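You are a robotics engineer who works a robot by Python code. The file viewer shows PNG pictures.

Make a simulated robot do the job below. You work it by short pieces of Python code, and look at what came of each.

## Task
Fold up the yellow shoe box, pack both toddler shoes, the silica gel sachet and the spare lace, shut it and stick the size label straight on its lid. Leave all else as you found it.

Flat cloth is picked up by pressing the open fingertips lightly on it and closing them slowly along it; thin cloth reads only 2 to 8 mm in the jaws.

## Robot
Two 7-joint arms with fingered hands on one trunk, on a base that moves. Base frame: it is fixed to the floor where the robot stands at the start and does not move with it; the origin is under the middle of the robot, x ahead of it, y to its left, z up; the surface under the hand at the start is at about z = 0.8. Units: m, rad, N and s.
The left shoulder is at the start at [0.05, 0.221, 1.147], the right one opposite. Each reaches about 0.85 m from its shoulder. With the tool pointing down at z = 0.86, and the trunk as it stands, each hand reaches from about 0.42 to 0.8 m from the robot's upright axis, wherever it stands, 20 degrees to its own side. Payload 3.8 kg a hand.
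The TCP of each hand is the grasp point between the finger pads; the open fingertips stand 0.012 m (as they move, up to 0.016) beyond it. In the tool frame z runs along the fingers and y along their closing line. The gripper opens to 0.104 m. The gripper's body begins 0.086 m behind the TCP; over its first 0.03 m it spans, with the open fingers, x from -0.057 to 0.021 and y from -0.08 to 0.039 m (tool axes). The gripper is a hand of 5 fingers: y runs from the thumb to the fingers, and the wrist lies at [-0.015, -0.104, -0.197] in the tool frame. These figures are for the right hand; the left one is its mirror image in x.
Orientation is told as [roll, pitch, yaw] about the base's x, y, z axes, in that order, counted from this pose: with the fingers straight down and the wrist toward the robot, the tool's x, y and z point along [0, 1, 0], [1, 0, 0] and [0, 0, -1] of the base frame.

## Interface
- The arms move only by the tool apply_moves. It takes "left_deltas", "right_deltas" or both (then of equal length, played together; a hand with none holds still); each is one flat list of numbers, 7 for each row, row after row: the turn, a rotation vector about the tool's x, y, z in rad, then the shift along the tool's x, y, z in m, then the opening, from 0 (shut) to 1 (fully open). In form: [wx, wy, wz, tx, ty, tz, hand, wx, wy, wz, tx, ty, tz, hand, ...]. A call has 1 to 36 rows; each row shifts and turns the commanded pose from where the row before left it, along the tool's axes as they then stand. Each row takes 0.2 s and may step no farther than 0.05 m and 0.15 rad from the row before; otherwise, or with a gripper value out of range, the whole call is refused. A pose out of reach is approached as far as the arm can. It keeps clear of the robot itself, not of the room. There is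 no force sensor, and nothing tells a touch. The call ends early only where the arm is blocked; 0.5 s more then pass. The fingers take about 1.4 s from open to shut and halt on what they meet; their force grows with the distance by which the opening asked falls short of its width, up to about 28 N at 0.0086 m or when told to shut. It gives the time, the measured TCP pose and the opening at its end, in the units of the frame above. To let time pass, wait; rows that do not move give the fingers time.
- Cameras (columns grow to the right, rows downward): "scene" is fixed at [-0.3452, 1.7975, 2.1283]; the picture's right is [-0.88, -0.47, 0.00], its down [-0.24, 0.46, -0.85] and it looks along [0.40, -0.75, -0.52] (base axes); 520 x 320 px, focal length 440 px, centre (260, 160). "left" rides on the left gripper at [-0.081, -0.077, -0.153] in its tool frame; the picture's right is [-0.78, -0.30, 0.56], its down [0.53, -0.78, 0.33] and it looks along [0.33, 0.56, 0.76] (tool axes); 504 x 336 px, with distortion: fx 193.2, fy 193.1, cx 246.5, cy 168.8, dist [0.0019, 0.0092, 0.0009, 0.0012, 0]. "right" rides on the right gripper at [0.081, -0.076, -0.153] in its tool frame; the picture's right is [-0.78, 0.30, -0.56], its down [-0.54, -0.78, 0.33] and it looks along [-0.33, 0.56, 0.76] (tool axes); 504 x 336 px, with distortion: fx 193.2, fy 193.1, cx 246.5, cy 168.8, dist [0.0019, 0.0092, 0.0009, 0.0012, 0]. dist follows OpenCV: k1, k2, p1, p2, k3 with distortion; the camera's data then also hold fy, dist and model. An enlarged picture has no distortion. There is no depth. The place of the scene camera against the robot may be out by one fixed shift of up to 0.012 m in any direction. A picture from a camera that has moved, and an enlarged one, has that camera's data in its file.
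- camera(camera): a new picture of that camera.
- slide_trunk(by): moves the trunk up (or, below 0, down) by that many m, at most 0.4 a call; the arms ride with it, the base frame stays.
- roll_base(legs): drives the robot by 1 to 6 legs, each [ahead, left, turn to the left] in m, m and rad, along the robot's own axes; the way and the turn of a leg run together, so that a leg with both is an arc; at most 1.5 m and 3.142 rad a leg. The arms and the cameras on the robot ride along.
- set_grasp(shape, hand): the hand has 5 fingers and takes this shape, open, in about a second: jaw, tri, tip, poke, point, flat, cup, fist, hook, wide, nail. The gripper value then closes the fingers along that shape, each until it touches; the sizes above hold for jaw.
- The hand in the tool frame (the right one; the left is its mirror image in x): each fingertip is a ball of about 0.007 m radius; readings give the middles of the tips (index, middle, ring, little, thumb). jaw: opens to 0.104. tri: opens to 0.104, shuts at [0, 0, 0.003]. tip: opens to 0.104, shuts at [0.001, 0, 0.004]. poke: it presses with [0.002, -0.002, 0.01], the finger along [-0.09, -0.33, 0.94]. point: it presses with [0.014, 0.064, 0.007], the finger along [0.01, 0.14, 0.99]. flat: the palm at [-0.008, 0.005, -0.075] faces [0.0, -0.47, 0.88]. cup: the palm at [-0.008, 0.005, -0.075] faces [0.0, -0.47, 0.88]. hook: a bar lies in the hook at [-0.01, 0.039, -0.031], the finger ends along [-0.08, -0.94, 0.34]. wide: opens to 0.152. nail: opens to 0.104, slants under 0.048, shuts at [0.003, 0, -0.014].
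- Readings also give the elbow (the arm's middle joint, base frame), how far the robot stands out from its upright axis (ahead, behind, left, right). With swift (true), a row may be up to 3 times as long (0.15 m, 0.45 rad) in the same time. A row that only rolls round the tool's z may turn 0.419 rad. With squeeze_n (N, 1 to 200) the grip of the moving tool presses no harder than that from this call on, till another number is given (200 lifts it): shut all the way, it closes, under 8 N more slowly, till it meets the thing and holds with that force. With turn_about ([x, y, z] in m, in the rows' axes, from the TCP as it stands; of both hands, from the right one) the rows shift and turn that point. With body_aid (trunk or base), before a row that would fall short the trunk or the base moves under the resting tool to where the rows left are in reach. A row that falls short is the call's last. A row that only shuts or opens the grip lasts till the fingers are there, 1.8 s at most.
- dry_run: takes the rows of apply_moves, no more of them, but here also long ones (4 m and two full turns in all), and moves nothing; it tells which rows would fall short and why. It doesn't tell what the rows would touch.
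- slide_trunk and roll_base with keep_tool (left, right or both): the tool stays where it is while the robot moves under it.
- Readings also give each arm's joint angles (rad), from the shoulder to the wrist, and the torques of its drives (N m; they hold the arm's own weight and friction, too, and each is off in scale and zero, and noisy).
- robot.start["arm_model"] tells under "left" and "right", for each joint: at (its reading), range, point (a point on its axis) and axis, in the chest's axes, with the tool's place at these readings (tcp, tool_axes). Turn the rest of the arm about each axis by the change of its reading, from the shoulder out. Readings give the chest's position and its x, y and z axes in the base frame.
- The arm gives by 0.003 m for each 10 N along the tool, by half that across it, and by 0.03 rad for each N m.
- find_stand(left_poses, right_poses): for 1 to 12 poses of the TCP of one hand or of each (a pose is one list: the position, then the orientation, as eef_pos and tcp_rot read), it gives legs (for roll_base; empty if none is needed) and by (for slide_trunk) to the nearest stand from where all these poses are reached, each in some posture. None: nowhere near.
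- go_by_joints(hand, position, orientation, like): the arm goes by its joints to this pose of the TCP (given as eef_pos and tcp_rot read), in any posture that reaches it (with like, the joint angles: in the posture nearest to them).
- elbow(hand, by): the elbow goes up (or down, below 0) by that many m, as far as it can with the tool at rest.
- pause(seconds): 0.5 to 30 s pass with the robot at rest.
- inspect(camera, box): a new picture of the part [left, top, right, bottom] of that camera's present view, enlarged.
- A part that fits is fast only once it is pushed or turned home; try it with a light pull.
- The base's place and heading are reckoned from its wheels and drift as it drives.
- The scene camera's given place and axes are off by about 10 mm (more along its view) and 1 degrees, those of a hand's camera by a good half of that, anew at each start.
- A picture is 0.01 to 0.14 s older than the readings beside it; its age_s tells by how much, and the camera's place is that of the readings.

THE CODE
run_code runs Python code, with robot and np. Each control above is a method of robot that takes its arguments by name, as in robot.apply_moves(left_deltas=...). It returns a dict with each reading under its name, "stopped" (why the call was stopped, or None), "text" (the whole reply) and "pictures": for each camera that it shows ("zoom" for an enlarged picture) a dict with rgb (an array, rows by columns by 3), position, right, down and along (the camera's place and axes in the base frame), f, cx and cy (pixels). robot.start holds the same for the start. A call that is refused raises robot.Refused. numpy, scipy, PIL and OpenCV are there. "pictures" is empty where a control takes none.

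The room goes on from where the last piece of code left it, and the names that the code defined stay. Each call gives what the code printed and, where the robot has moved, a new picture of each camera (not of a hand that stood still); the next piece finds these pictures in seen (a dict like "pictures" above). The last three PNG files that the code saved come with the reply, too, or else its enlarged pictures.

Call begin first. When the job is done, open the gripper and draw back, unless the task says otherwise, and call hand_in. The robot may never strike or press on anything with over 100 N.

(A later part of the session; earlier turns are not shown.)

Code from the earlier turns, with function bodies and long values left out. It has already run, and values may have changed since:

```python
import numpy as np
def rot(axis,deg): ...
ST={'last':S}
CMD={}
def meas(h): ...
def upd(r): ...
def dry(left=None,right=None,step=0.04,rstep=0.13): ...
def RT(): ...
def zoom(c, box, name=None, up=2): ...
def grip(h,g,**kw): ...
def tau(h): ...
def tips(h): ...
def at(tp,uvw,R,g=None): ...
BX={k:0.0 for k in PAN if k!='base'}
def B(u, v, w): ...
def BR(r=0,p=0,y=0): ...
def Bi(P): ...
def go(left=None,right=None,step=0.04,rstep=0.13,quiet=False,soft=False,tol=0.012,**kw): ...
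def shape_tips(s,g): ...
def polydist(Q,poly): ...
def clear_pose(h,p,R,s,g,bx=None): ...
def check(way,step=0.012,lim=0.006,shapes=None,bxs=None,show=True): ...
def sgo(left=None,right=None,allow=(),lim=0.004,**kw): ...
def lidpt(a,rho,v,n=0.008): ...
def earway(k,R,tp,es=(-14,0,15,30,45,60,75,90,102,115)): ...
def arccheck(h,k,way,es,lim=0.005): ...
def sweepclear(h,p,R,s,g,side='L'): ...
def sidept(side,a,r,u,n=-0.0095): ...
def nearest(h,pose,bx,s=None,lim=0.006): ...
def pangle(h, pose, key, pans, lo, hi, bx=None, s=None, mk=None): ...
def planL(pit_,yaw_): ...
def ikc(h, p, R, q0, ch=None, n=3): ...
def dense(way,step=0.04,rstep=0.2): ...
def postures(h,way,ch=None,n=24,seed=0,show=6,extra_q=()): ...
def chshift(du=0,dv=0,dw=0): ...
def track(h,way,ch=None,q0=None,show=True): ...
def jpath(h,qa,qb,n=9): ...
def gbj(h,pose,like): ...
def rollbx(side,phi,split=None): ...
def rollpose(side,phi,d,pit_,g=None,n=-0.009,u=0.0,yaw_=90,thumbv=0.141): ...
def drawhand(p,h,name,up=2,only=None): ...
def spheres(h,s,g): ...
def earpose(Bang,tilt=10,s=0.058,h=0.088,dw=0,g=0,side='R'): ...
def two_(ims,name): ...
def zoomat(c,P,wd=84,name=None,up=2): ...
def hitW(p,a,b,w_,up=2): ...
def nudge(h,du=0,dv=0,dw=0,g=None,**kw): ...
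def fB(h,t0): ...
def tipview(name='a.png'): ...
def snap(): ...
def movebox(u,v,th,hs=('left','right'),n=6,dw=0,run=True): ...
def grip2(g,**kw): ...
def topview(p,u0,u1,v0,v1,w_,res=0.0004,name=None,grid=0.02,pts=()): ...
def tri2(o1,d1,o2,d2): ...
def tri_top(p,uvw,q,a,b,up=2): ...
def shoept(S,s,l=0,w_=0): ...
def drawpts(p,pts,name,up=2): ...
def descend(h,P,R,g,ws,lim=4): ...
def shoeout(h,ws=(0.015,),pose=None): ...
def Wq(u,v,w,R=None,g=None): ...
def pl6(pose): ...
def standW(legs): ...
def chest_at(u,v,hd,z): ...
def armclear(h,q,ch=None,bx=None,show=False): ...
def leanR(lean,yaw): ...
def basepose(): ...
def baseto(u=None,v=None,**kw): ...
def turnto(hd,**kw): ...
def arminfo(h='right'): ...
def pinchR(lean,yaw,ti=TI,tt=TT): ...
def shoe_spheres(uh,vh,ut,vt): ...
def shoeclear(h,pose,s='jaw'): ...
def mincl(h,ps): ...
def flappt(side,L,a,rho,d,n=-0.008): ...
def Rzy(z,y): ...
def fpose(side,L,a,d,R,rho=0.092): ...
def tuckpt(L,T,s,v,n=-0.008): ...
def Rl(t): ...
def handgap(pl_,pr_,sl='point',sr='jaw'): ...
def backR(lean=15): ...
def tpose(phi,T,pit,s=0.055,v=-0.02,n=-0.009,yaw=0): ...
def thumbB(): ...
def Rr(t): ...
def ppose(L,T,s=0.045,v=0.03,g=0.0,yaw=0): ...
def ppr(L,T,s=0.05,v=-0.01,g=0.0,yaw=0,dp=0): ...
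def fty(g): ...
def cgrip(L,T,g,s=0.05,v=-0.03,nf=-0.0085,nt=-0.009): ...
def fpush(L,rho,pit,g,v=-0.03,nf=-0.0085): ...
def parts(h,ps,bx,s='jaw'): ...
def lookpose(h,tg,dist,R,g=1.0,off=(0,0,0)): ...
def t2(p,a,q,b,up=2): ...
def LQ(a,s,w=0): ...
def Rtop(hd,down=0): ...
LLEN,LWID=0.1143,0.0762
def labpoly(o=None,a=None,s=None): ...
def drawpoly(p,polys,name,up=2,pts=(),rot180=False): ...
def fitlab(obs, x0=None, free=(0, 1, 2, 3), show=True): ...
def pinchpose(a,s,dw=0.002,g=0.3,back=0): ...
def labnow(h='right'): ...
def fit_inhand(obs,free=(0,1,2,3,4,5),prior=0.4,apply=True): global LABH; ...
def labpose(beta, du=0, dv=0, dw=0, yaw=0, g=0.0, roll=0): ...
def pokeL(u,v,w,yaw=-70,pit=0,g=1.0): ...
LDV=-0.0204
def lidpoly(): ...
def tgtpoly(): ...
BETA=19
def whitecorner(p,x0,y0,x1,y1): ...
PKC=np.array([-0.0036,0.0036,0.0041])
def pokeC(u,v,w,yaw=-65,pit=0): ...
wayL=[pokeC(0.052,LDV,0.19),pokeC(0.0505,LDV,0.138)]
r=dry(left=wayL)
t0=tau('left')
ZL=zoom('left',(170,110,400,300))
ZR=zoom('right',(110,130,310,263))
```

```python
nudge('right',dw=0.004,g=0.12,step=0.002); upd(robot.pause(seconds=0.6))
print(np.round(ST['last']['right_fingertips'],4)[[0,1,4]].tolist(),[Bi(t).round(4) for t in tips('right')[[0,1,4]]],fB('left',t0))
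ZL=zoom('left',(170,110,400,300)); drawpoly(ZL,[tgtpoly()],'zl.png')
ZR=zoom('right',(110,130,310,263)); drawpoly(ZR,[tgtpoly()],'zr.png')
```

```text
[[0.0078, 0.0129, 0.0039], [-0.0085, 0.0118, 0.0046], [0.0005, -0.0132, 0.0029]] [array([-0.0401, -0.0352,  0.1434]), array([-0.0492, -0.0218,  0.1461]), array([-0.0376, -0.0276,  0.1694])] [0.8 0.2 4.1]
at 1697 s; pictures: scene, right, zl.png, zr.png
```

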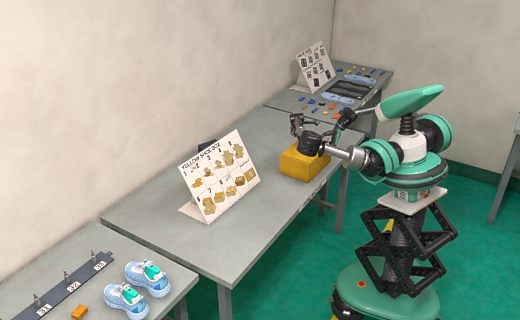

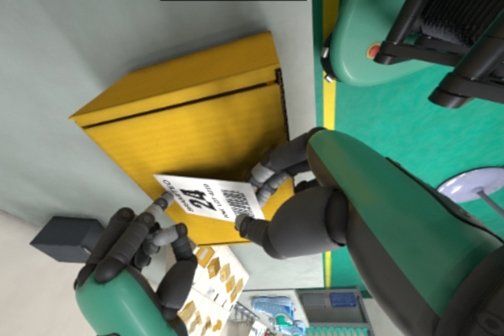

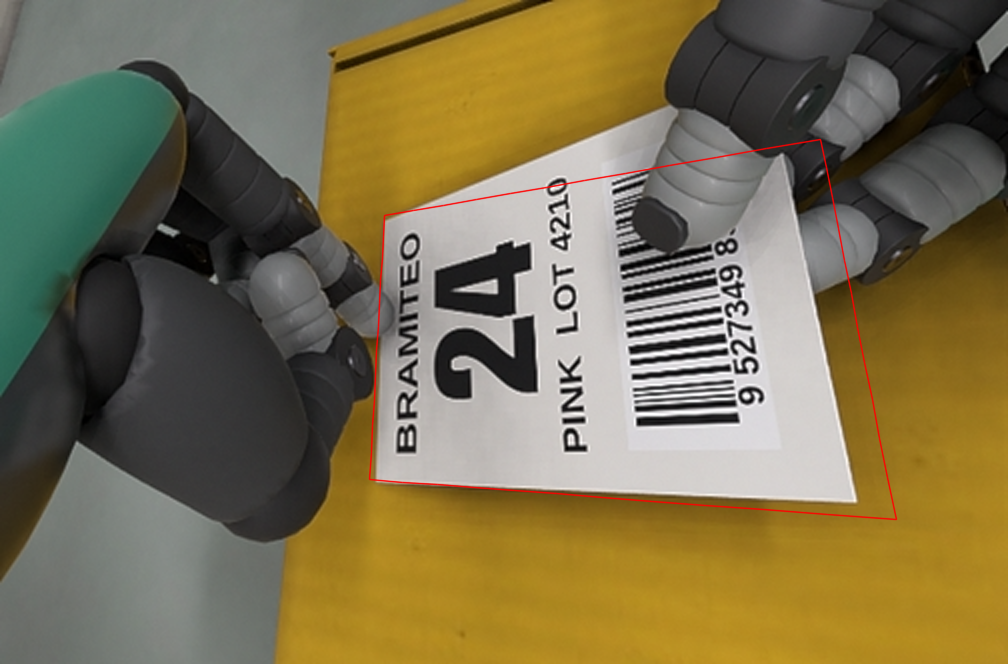

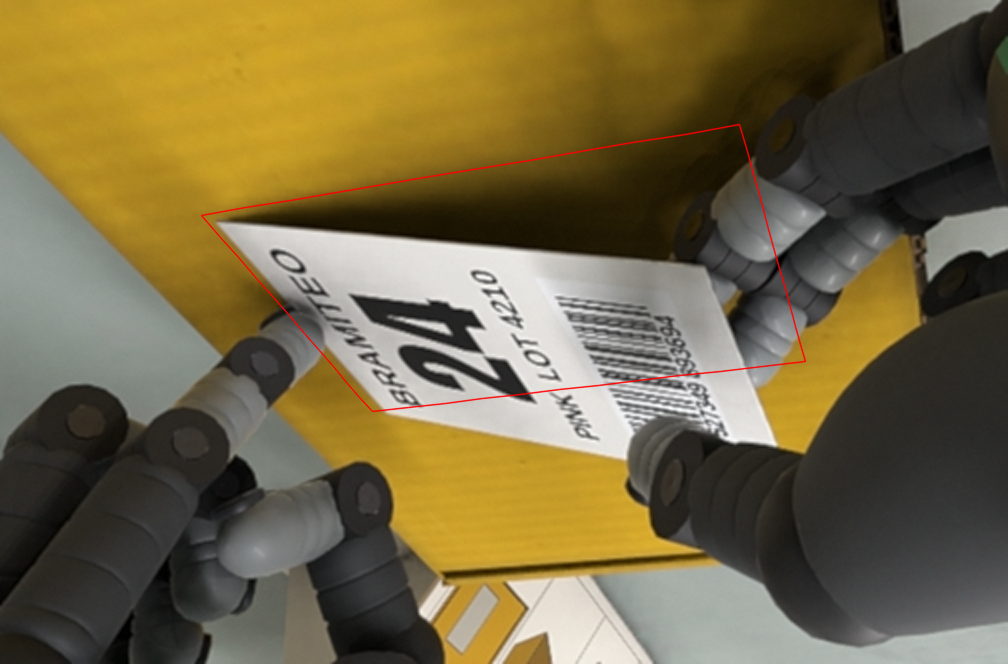

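```python
nudge('right',du=-0.016,step=0.002)
print([Bi(t).round(4) for t in tips('right')[[0,1]]],Bi(tips('left')[0]).round(4),fB('left',t0))
ZL=zoom('left',(170,110,400,300)); drawpoly(ZL,[tgtpoly()],'zl.png')
ZR=zoom('right',(90,130,290,263)); drawpoly(ZR,[tgtpoly()],'zr.png')
```

```text
[array([-0.0558, -0.0347,  0.1422]), array([-0.0667, -0.0219,  0.1439])] [ 0.0523 -0.0182  0.1289] [ 0.4 -0.4  0.7]
at 1699 s; pictures: scene, right, zl.png, zr.png
```

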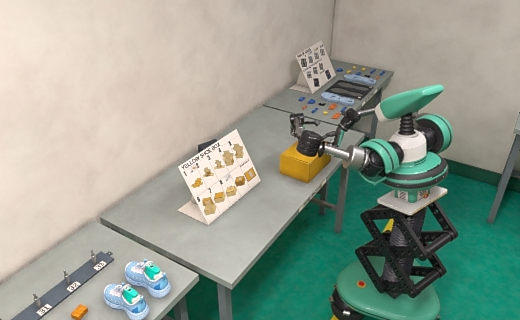

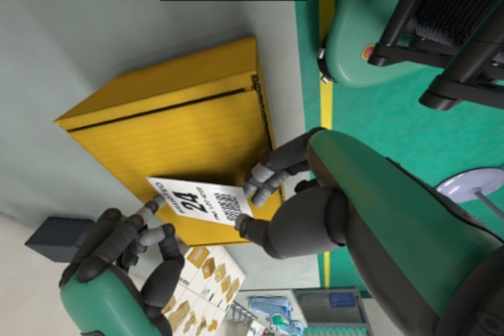

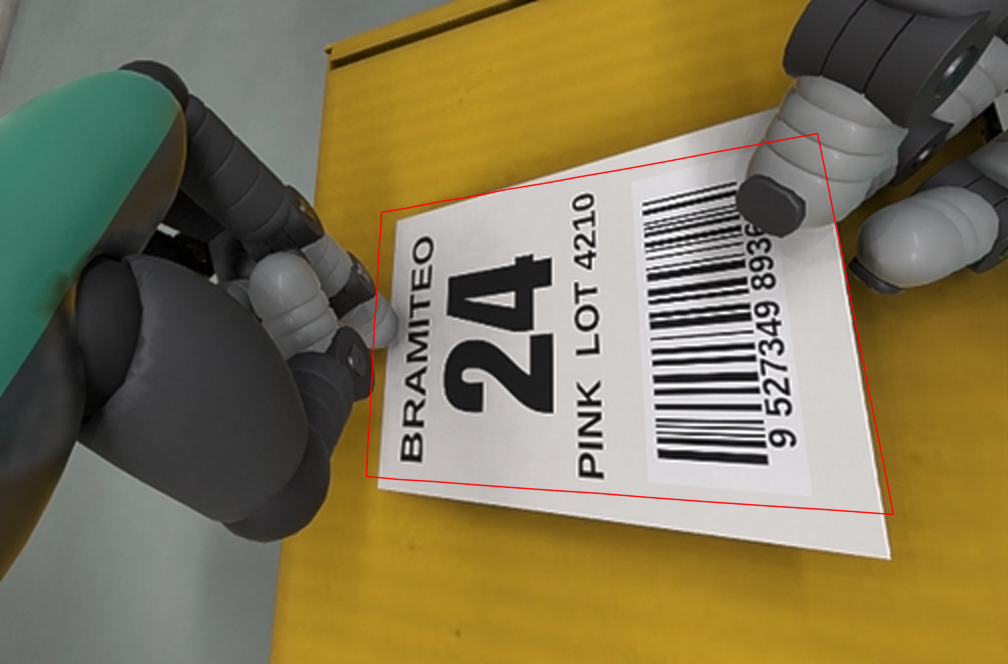

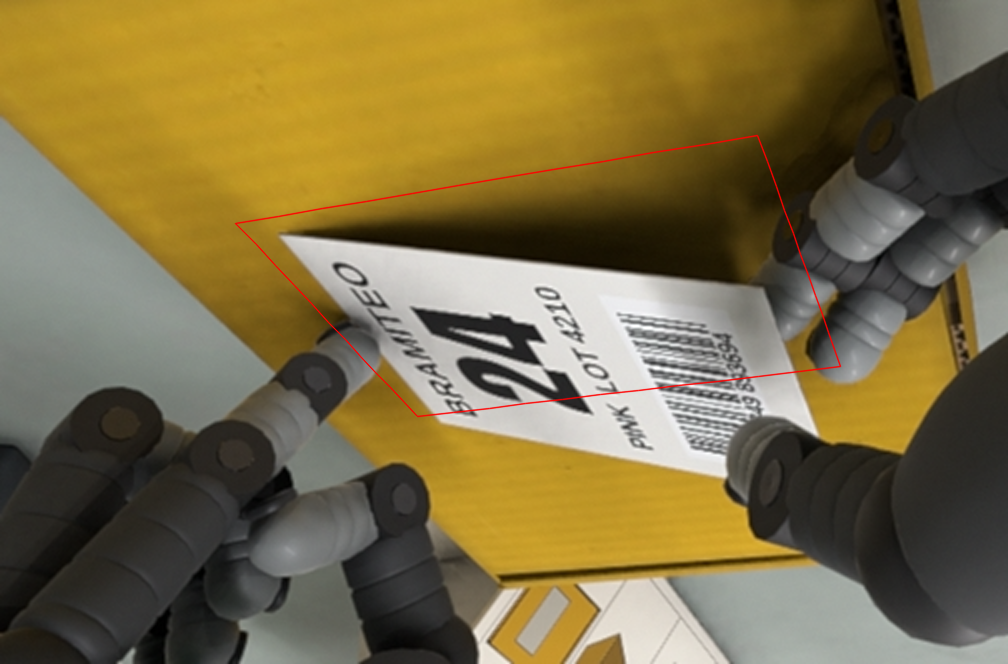

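```python
def labB(x):
    R=rot([0,0,1],x[3])@rot([0,1,0],x[4])@rot([1,0,0],x[5]); P=labpoly(x[:3],R[:,0],R[:,1])
    print('B corners NR,NL,FL,FR',[Bi(p_).round(4).tolist() for p_ in P],'yaw rel %.1f pitch %.1f roll %.1f'%(x[3]-BX['th'],x[4],x[5]),'centre',Bi(np.mean(P,0)).round(4)); return P
x0=np.r_[B(-0.052,LDV,0.15),BX['th'],15,0]
obL=[(ZL,LLEN,-LWID/2,397,221),(ZL,LLEN,LWID/2,378,488),(ZL,0,LWID/2,890,558)]
obR=[(ZR,LLEN,-LWID/2,281,234),(ZR,LLEN,LWID/2,441,421),(ZR,0,-LWID/2,764,287)]
for ob in (obL+obR,obL,obR):
    x=fitlab(ob,x0,free=range(6)); labB(x)
print(Bi(hitW(ZL,329,47,0.119)),Bi(hitW(ZL,333,68,0.12)),Bi(hitW(ZL,272,660,0.12)))
```

```text
[-9.00000e-02  1.03000e-02  1.54500e-01 -2.21620e+00  1.78003e+01
  1.26020e+00] res [ 0.6  0.3 -0.1  1.2  1.7  0.6 -1.9 -2.1 -0.9  0.3 -1.   0.6]
B corners NR,NL,FL,FR [[-0.0576, -0.0531, 0.1537], [-0.0559, 0.0231, 0.1553], [0.0529, 0.0213, 0.1203], [0.0512, -0.0548, 0.1188]] yaw rel -0.9 pitch 17.8 roll 1.3 centre [-0.0023 -0.0159  0.137 ]
[-8.9300e-02  1.0400e-02  1.4930e-01 -2.7375e+00  1.6152e+01  7.5900e-02] res [ 0. -0.  0.  0.  0.  0.]
B corners NR,NL,FL,FR [[-0.057, -0.053, 0.1493], [-0.055, 0.0232, 0.1494], [0.0547, 0.0204, 0.1176], [0.0528, -0.0558, 0.1175]] yaw rel -1.4 pitch 16.2 roll 0.1 centre [-0.0011 -0.0163  0.1334]
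[-0.0887  0.0163  0.1479 -3.0059 15.7521  0.0959] res [-0. -0. -0. -0.  0. -0.]
B corners NR,NL,FL,FR [[-0.0567, -0.0471, 0.1479], [-0.0544, 0.0291, 0.148], [0.0555, 0.0258, 0.117], [0.0532, -0.0504, 0.1168]] yaw rel -1.7 pitch 15.8 roll 0.1 centre [-0.0006 -0.0106  0.1324]
[ 0.08536719 -0.12888236  0.119     ] [ 0.08170065 -0.11811625  0.12      ] [0.08402026 0.06458998 0.12      ]
at 1699 s; pictures: none, as the robot has not moved
```

```python
nudge('right',du=0.002,dv=-0.003,step=0.001)
print([Bi(t).round(4) for t in tips('right')[[0,1]]],Bi(tips('left')[0]).round(4),fB('left',t0))
ZL=zoom('left',(170,110,400,300)); drawpoly(ZL,[tgtpoly()],'zl.png')
ZR=zoom('right',(90,130,290,263)); drawpoly(ZR,[tgtpoly()],'zr.png')
```

```text
[array([-0.0536, -0.0389,  0.1427]), array([-0.0644, -0.026 ,  0.1444])] [ 0.0508 -0.016   0.1278] [-0.2  0.2  0.7]
at 1700 s; pictures: scene, right, zl.png, zr.png
```

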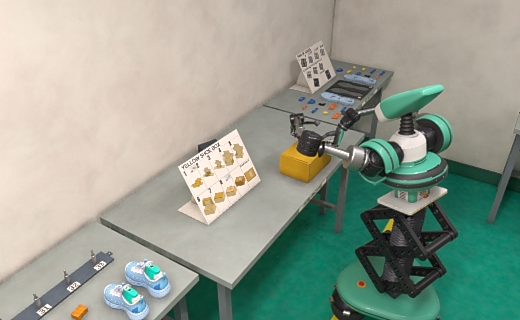

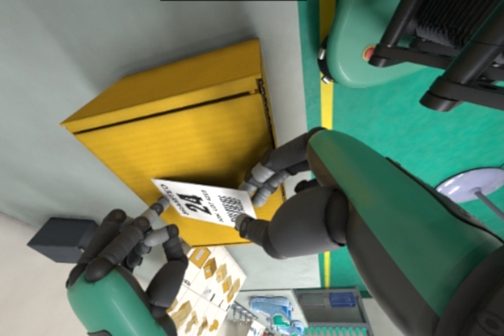

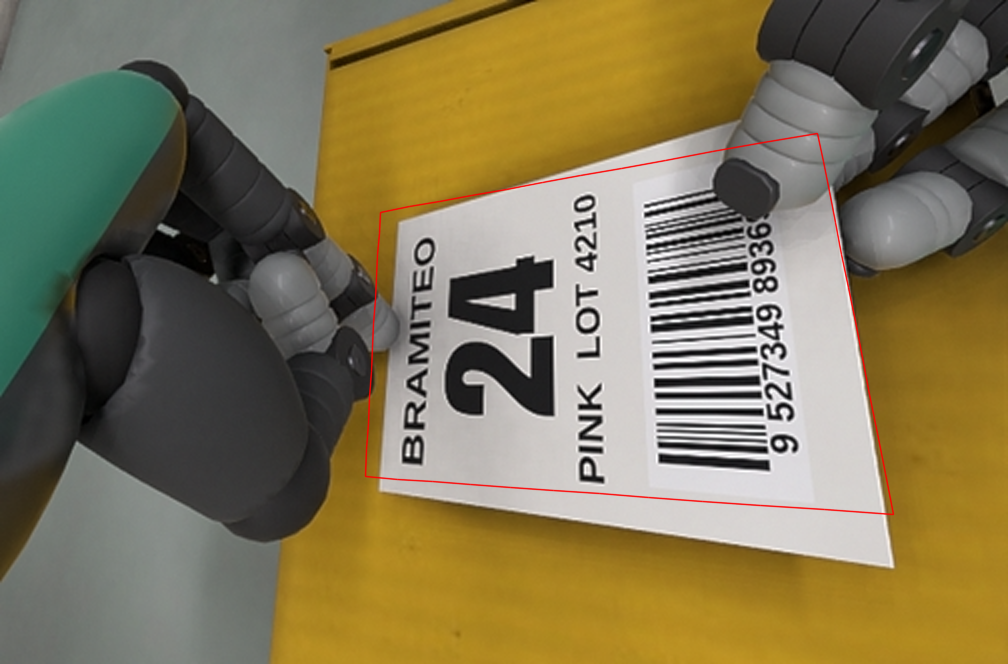

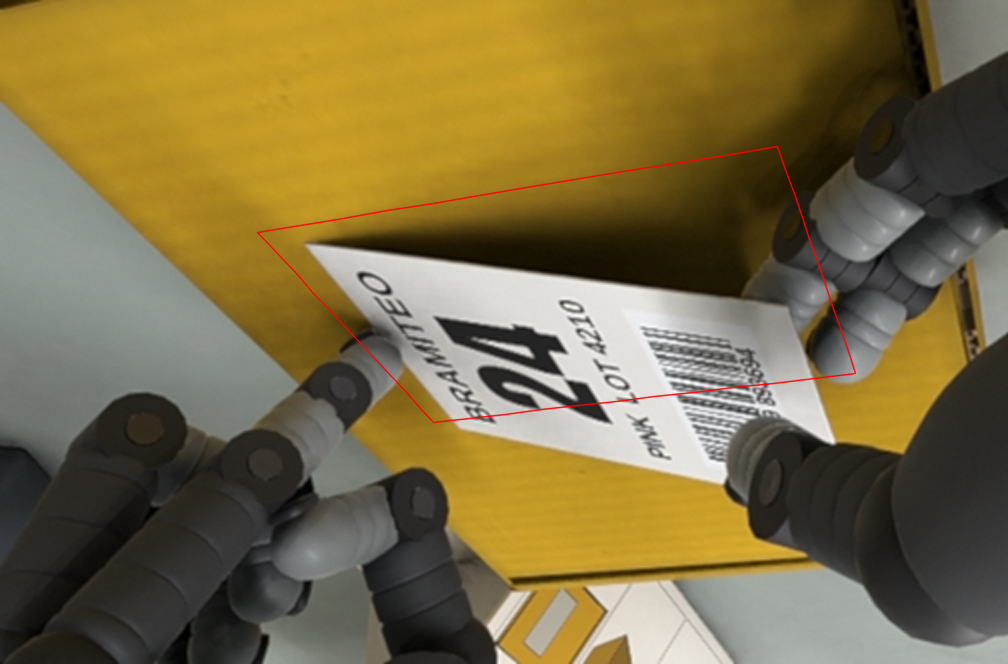

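```python
def both(dl,dr,step=0.001):
    ex=RT()@rot([0,0,1],BX['th'])
    return go(left=(CMD['left'][0]+ex@np.array(dl),None),right=(CMD['right'][0]+ex@np.array(dr),None),step=step,quiet=True)
both([0,0,-0.0005],[0.002,0,0])
print(fB('left',t0))
both([0.002,-0.004,0],[0.002,-0.005,0])
print([Bi(t).round(4) for t in tips('right')[[0,1]]],Bi(tips('left')[0]).round(4),fB('left',t0))
ZL=zoom('left',(170,110,400,300)); drawpoly(ZL,[tgtpoly()],'zl.png')
ZR=zoom('right',(90,130,290,263)); drawpoly(ZR,[tgtpoly()],'zr.png')
```

```text
[ 0.5 -0.3 -0.3]
[array([-0.0508, -0.0418,  0.1419]), array([-0.0616, -0.029 ,  0.1436])] [ 0.0539 -0.0238  0.1254] [ 0.5 -0.2  0.4]
at 1702 s; pictures: scene, right, left, zl.png, zr.png
```

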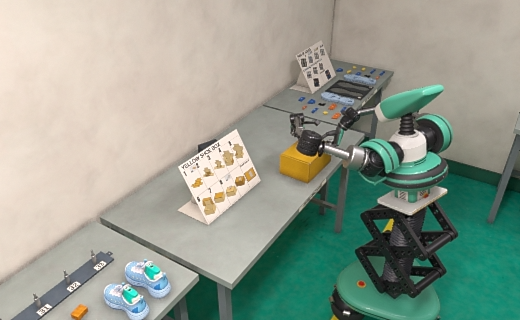

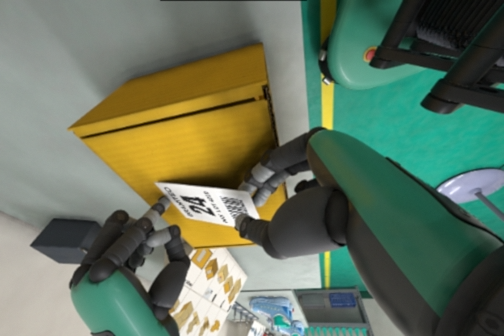

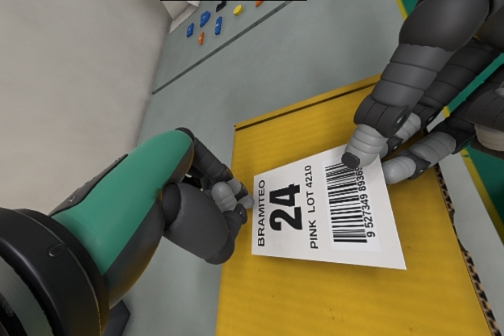

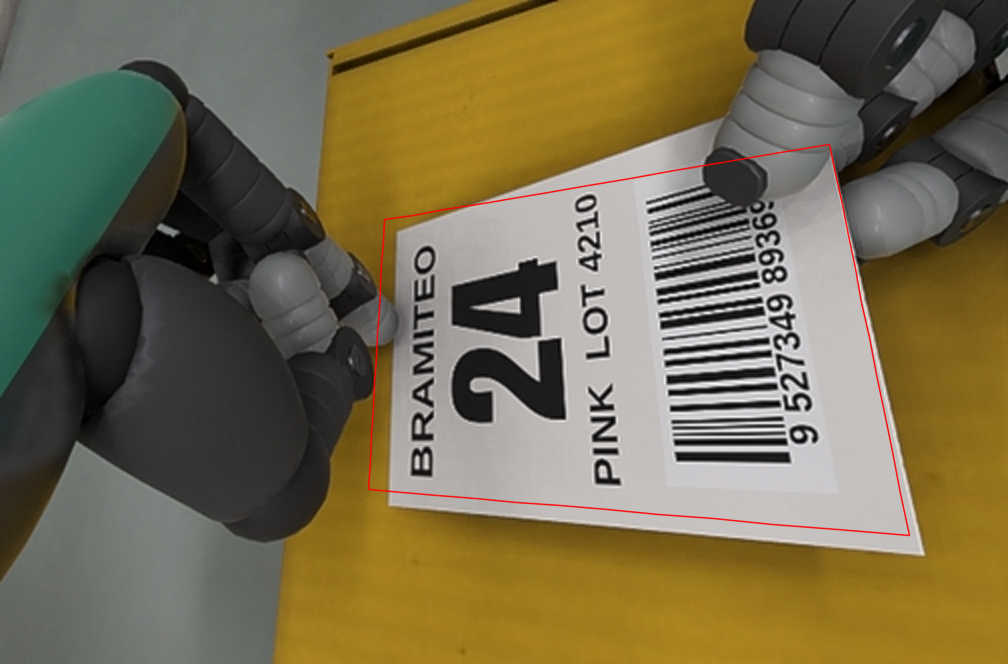

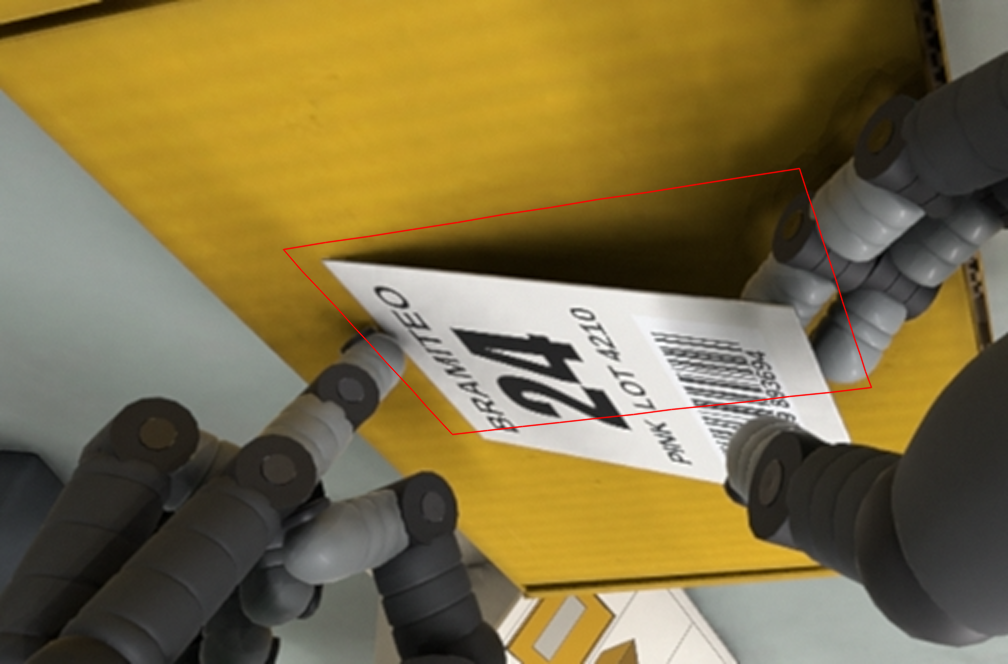

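```python
obL=[(ZL,LLEN,-LWID/2,397,232),(ZL,LLEN,LWID/2,389,505),(ZL,0,LWID/2,924,554)]
obR=[(ZR,LLEN,-LWID/2,324,261),(ZR,LLEN,LWID/2,482,438),(ZR,0,-LWID/2,792,307)]
for ob in (obL,obR,obL+obR):
    x=fitlab(ob,x0,free=range(6)); labB(x)
xl=x
Rl=rot([0,0,1],x[3])@rot([0,1,0],x[4])@rot([1,0,0],x[5])
print('tips in label frame',[(Rl.T@(t-x[:3])).round(4) for t in tips('right')[[0,1,4]]])
```

```text
[-9.00000e-02  6.20000e-03  1.49300e-01 -6.38000e-02  1.62238e+01
 -6.56000e-02] res [-0. -0. -0.  0.  0.  0.]
B corners NR,NL,FL,FR [[-0.0558, -0.0572, 0.1494], [-0.0575, 0.0189, 0.1493], [0.0522, 0.0213, 0.1173], [0.0539, -0.0549, 0.1174]] yaw rel 1.2 pitch 16.2 roll -0.1 centre [-0.0018 -0.018   0.1333]
[-8.8400e-02  1.2900e-02  1.4780e-01 -4.2660e-01  1.6137e+01  3.9290e-01] res [-0. -0. -0.  0.  0. -0.]
B corners NR,NL,FL,FR [[-0.0546, -0.0505, 0.1475], [-0.0557, 0.0257, 0.148], [0.0541, 0.0274, 0.1162], [0.0551, -0.0488, 0.1157]] yaw rel 0.9 pitch 16.1 roll 0.4 centre [-0.0003 -0.0116  0.1319]
[-9.04000e-02  6.00000e-03  1.54500e-01  4.34000e-01  1.79643e+01
  1.15480e+00] res [ 0.5  0.2 -0.2  1.1  1.2  0.3 -2.  -1.8 -0.4  0.2 -0.4  0.5]
B corners NR,NL,FL,FR [[-0.0561, -0.0574, 0.1538], [-0.0579, 0.0188, 0.1552], [0.0508, 0.0221, 0.12], [0.0526, -0.0541, 0.1185]] yaw rel 1.7 pitch 18.0 roll 1.2 centre [-0.0026 -0.0177  0.1369]
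tips in label frame [array([ 0.0091, -0.0229, -0.0098]), array([-0.0013, -0.0097, -0.0116]), array([ 0.0038, -0.0149,  0.0156])]
at 1702 s; pictures: none, as the robot has not moved
```

```python
nudge('right',du=0.008,dv=0.003,step=0.002)
ZL=zoom('left',(170,110,400,300)); drawpoly(ZL,[tgtpoly()],'zl0.png')
nudge('left',dw=0.012,step=0.004)
nudge('right',dw=-0.002,g=0.05)
grip('right',0.0,squeeze_n=5); upd(robot.pause(seconds=0.6))
print(np.round(ST['last']['right_fingertips'],4)[[0,1,4]].tolist(),[Bi(t).round(4) for t in tips('right')[[0,1,4]]])
mR=meas('right')
ZL=zoom('left',(170,110,400,300)); drawpoly(ZL,[tgtpoly()],'zl.png')
ZR=zoom('right',(110,130,310,263)); drawpoly(ZR,[tgtpoly()],'zr.png')
```

```text
[[0.0076, 0.0079, 0.0026], [-0.0088, 0.0078, 0.003], [0.0006, -0.0061, 0.0017]] [array([-0.0419, -0.041 ,  0.145 ]), array([-0.0514, -0.0278,  0.1468]), array([-0.0426, -0.0347,  0.1593])]
at 1707 s; pictures: scene, right, left, zl0.png, zl.png, zr.png
```

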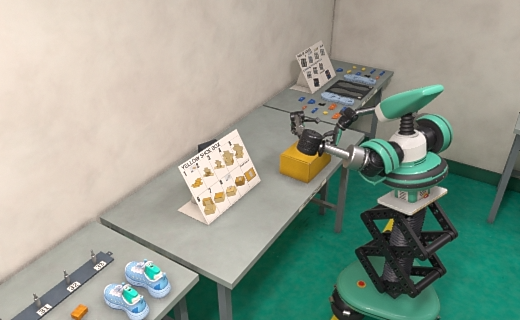

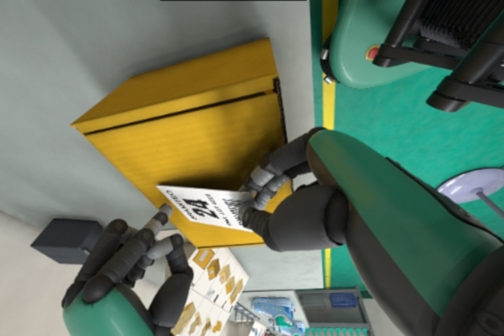

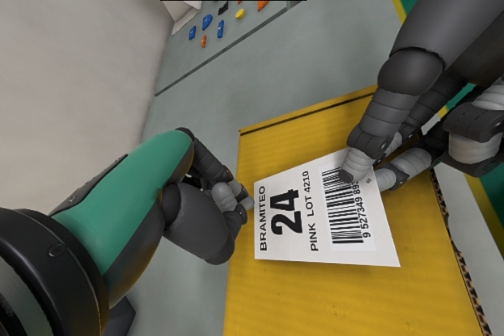

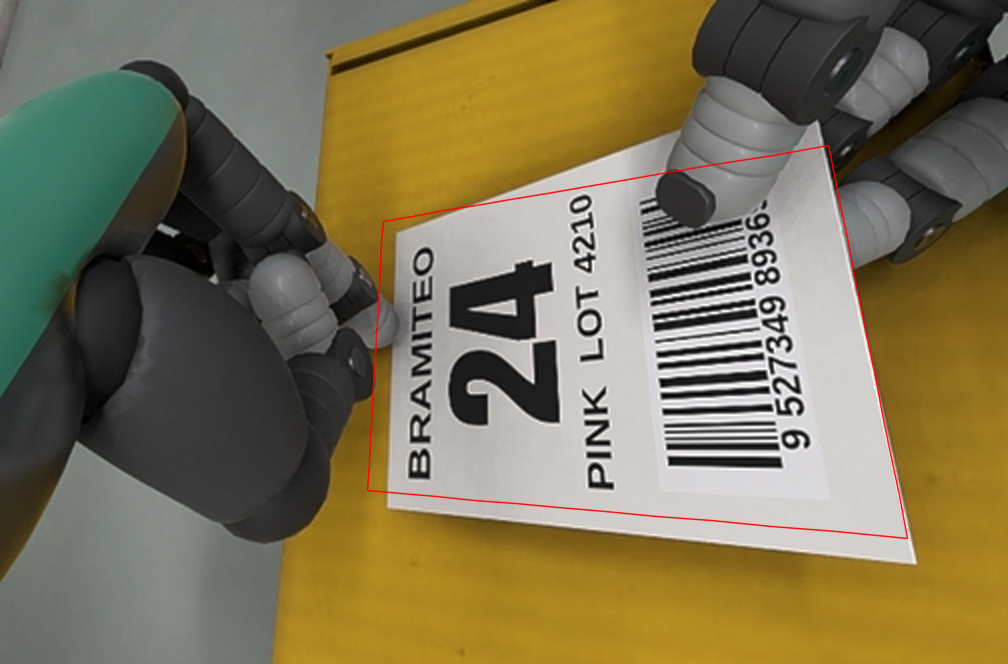

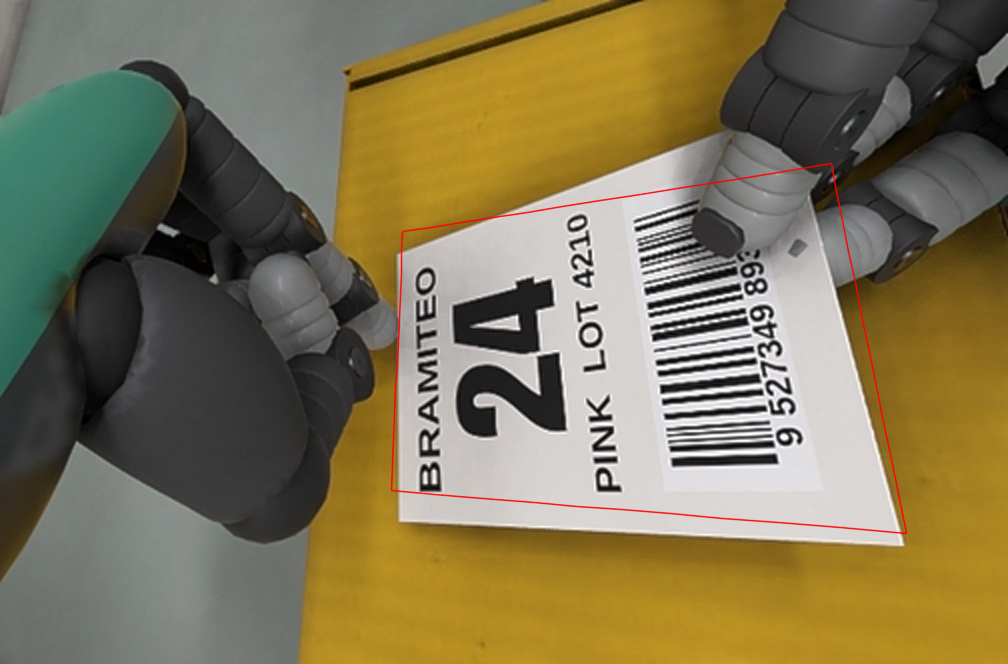

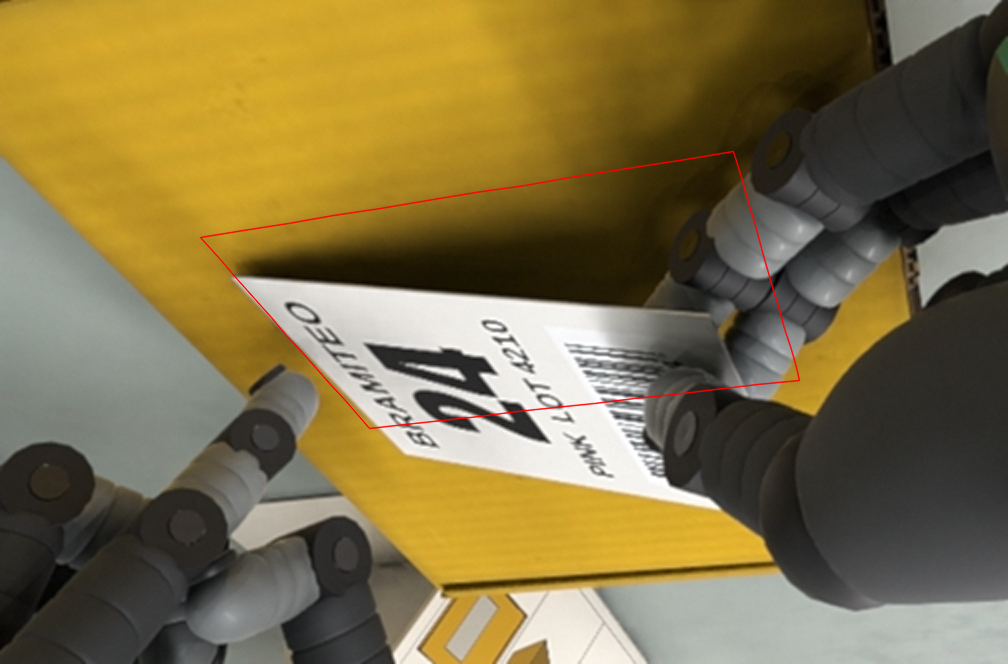

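```python
fit_inhand([(ZR,mR,LLEN,-LWID/2,233,277),(ZR,mR,0,-LWID/2,708,312),(ZR,mR,LLEN,LWID/2,406,454),(ZL,mR,LLEN,-LWID/2,396,255),(ZL,mR,0,LWID/2,904,545),(ZL,mR,LLEN,LWID/2,399,521)],prior=0.02,apply=True)
o,M=labnow(); print('now',[Bi(x).round(4) for x in labpoly(o,M[:,0],M[:,1])])
nudge('left',dw=0.006)
P=labpose(BETA,dv=LDV,dw=0.005); print([x for x in nearest('right',labpose(BETA,dv=LDV),BX,'jaw',0.02) if x[1] in('lid','F','T')])
go(right=[(CMD['right'][0]+np.array([0,0,0.005]),None),P],step=0.004,rstep=0.03); upd(robot.pause(seconds=0.5))
mR=meas('right'); o,M=labnow()
print('corners',[Bi(x).round(4) for x in labpoly(o,M[:,0],M[:,1])])
ZL=zoom('left',(170,110,400,300)); drawpoly(ZL,[labpoly(o,M[:,0],M[:,1]),tgtpoly()],'zl.png')
ZR=zoom('right',(110,130,310,263)); drawpoly(ZR,[labpoly(o,M[:,0],M[:,1]),tgtpoly()],'zr.png')
```

```text
d(mm,deg) [-1.25  6.36  1.23  4.14 -0.79  0.35] res [-2.4 -1.9 -1.2  0.8 -1.8  0.3  1.3  0.3  2.1  0.3  0.2  1.6]
now [array([-0.0516, -0.0579,  0.1578]), array([-0.0566,  0.0181,  0.1599]), array([0.0516, 0.0262, 0.1239]), array([ 0.0566, -0.0498,  0.1218])]
[('ring', 'F', 13), ('idx', 'F', 12), ('mid', 'F', 7), ('ring', 'lid', 12), ('idx', 'lid', 5), ('mid', 'lid', 5), ('ring', 'T', 12), ('idx', 'T', 7), ('mid', 'T', 5)]
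right W [-0.0759 -0.0123  0.1577] rpy [ -17.2   71.  -164.2] gap 0.0049 tri err mm [ 1.9 -0.5 -0.3] deg [ 0.2 -0.2 -0. ] q [ 1.82  0.45 -1.51  1.9   1.36 -1.07 -2.5 ]
corners [array([-0.0492, -0.0589,  0.162 ]), array([-0.0491,  0.0173,  0.1623]), array([0.0591, 0.0173, 0.1253]), array([ 0.059 , -0.0589,  0.1251])]
at 1709 s; pictures: scene, right, left, zl.png, zr.png
```

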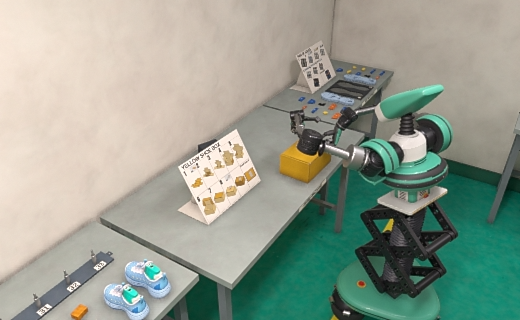

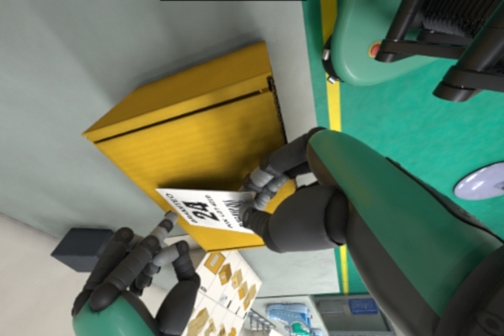

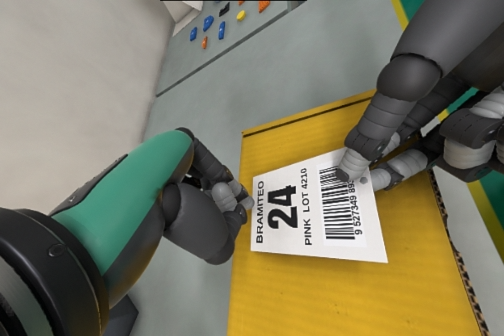

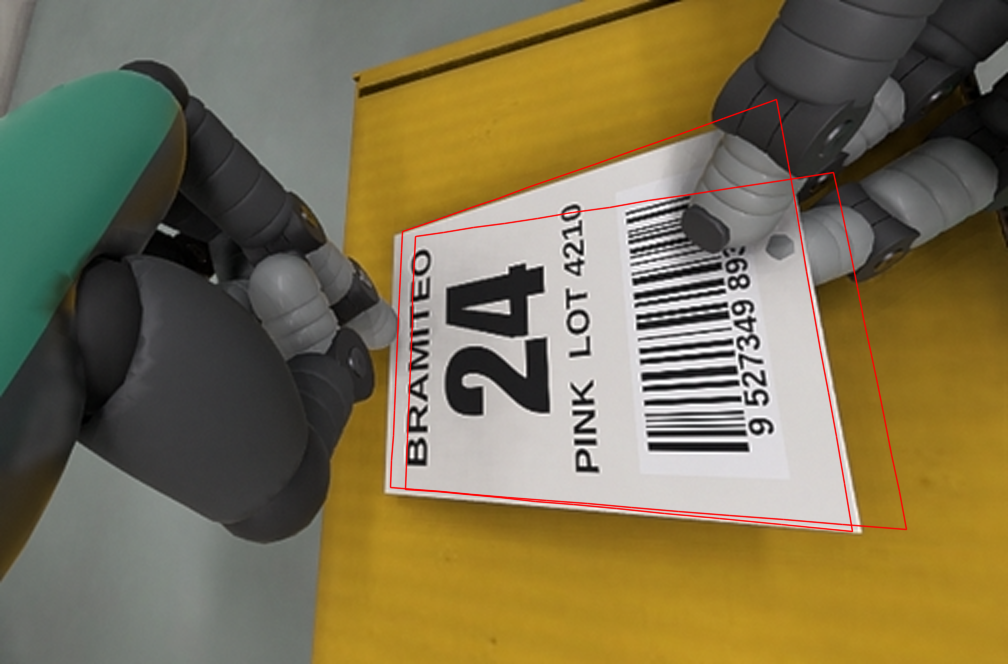

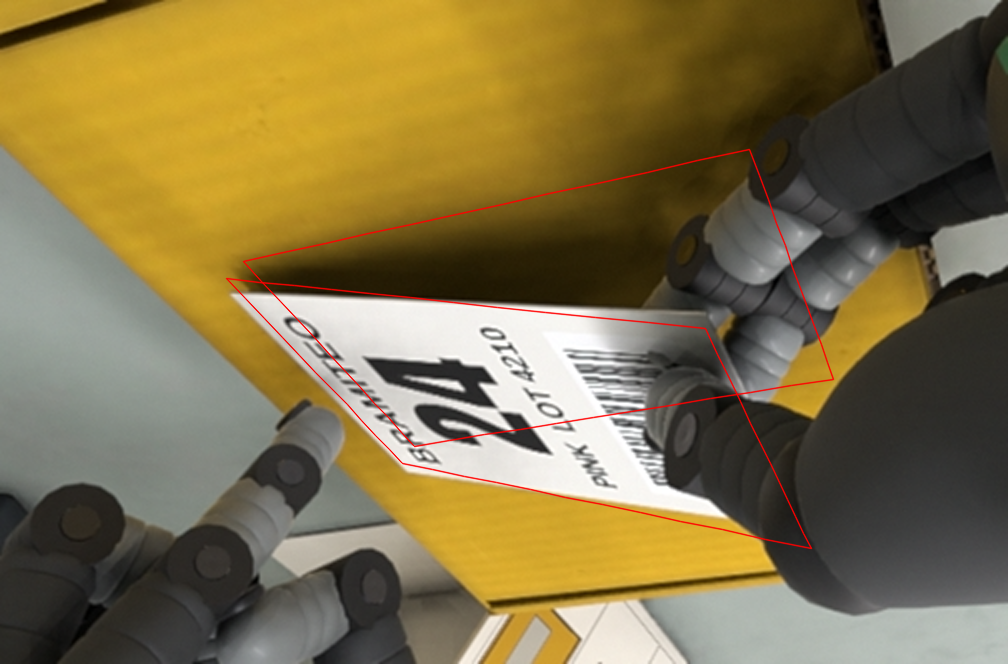

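```python
fit_inhand([(ZR,mR,LLEN,-LWID/2,231,294),(ZR,mR,0,-LWID/2,708,312),(ZR,mR,LLEN,LWID/2,407,471),(ZL,mR,LLEN,-LWID/2,394,235),(ZL,mR,0,LWID/2,861,532),(ZL,mR,LLEN,LWID/2,384,492)],prior=0.02,apply=True)
o,M=labnow(); print('now',[Bi(x).round(4) for x in labpoly(o,M[:,0],M[:,1])])
BETA=19.5
print([x for x in nearest('right',labpose(BETA,dv=LDV),BX,'jaw',0.02) if x[1] in('lid','F','T')])
go(right=[labpose(BETA,dv=LDV,du=-0.001,dw=0.002)],step=0.003,rstep=0.02); upd(robot.pause(seconds=0.5))
ZR=zoom('right',(110,130,310,263)); print(whitecorner(ZR,150,240,320,340))
for i in range(2):
    nudge('right',dw=-0.0015); ZR=zoom('right',(110,130,310,263)); print(whitecorner(ZR,150,240,320,340))
ZL=zoom('left',(170,110,400,300)); drawpoly(ZL,[tgtpoly()],'zl.png'); drawpoly(ZR,[tgtpoly()],'zr.png')
```

```text
d(mm,deg) [ 0.14  0.22 -3.06  0.9  -2.42 -0.09] res [-1.6 -0.8 -0.1  0.3 -0.8  0.5  0.7  0.4  0.7  0.2  0.7  0.7]
now [array([-0.0495, -0.0586,  0.1589]), array([-0.0505,  0.0176,  0.1595]), array([0.0591, 0.0193, 0.1272]), array([ 0.0602, -0.0569,  0.1266])]
[('ring', 'F', 19), ('idx', 'F', 16), ('mid', 'F', 13), ('ring', 'lid', 17), ('idx', 'lid', 11), ('mid', 'lid', 10), ('ring', 'T', 17), ('idx', 'T', 12), ('mid', 'T', 10)]
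right W [-0.0753 -0.0128  0.1578] rpy [ -18.3   68.3 -166.2] gap 0.0049 tri err mm [ 2.6 -0.6 -0.8] deg [ 0.  -0.3 -0.1] q [ 1.83  0.43 -1.5   1.87  1.41 -1.11 -2.51]
(np.int64(234), np.int64(294))
(np.int64(234), np.int64(294))
(np.int64(234), np.int64(294))
at 1712 s; pictures: scene, right, zl.png, zr.png
```

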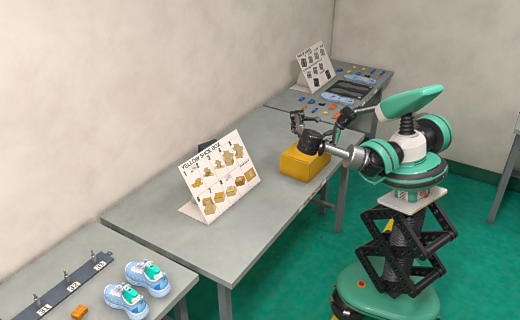

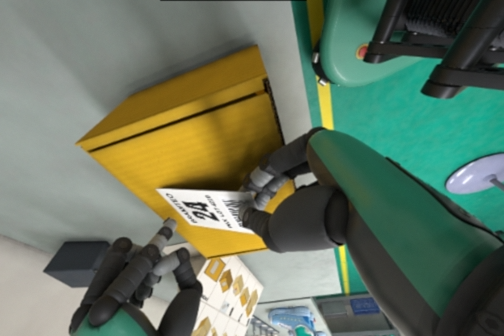

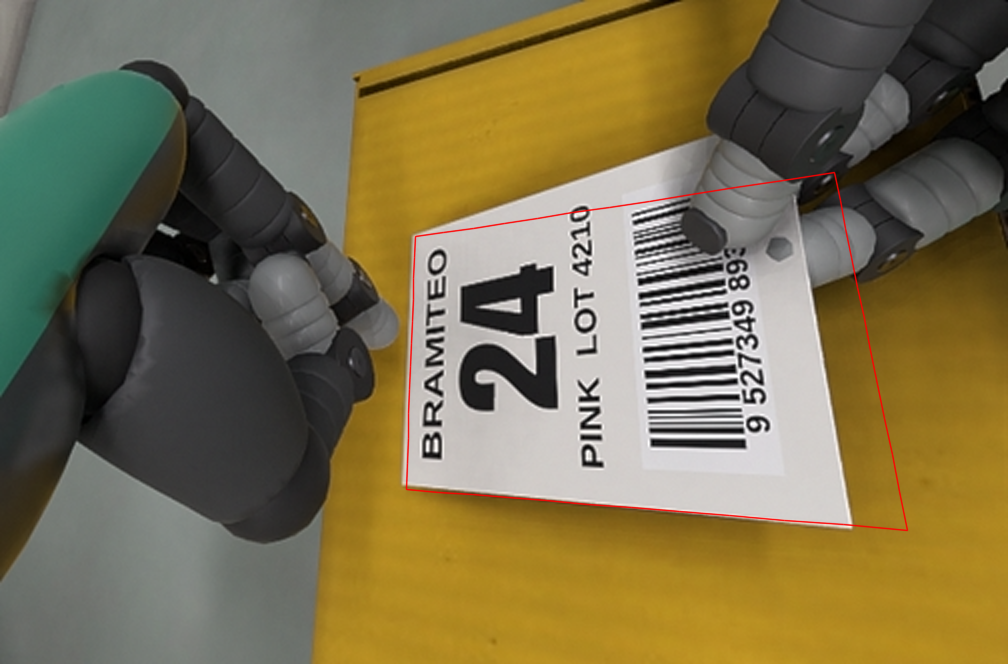

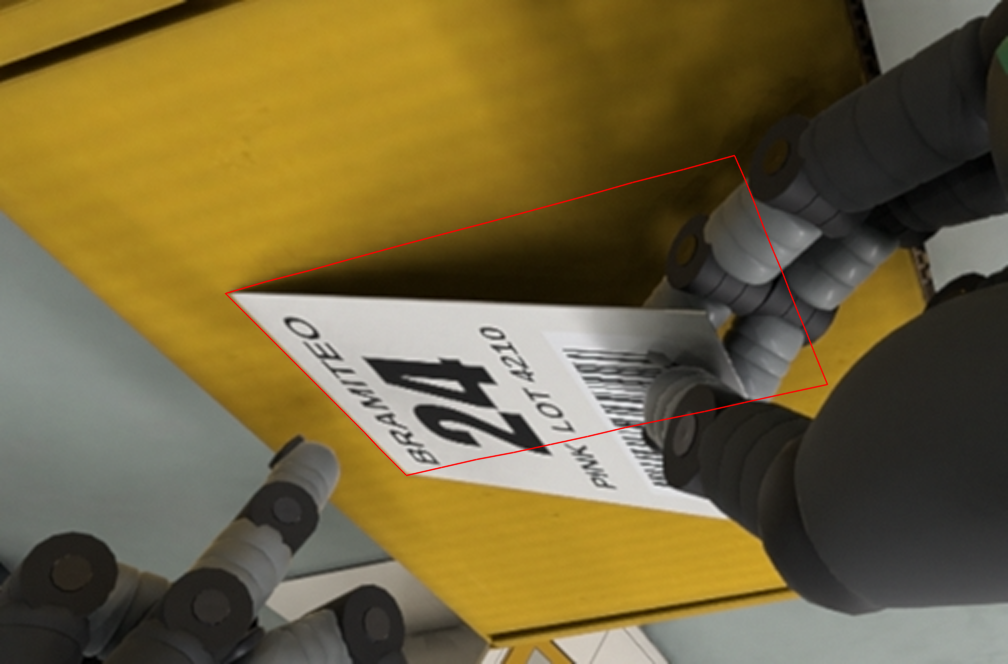

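```python
nudge('right',dw=-0.001); ZR=zoom('right',(110,130,310,263)); print(whitecorner(ZR,150,240,320,340))
tp=Bi(tips('left')[0]); print(tp.round(4))
nudge('left',du=0.0455-tp[0],dv=LDV-tp[1]); nudge('left',dw=0.137-tp[2],step=0.004); nudge('left',dw=-0.001); t0=tau('left')
for i in range(10):
    nudge('left',dw=-0.0008)
    F=fB('left',t0); print(i,F,Bi(tips('left')[0]).round(4),round((meas('left')[0][2]-CMD['left'][0][2])*1000,1))
    if F[2]>0.9: break
ZL=zoom('left',(170,110,400,300)); drawpoly(ZL,[tgtpoly()],'zl.png')
ZR=zoom('right',(110,130,310,263)); drawpoly(ZR,[tgtpoly()],'zr.png')
```

```text
(np.int64(232), np.int64(296))
[ 0.0559 -0.0232  0.1427]
0 [0.3 1.1 0.4] [ 0.0449 -0.0192  0.1359] 0.2
1 [ 0.5  0.1 -0.6] [ 0.045  -0.0193  0.1358] 0.9
2 [-0.   0.5  0.3] [ 0.0444 -0.019   0.1348] 0.7
3 [ 0.2  0.3 -0. ] [ 0.044  -0.0185  0.1335] 0.2
4 [0.2 0.7 0.1] [ 0.0443 -0.0185  0.1331] 0.6
5 [0.3 0.6 0.1] [ 0.0456 -0.0189  0.1318] 0.1
6 [ 0.5 -0.1 -0.2] [ 0.0443 -0.0193  0.1305] -0.4
7 [1.  1.  2.6] [ 0.044  -0.0197  0.1304] 0.3
at 1719 s; pictures: scene, left, zl.png, zr.png
```

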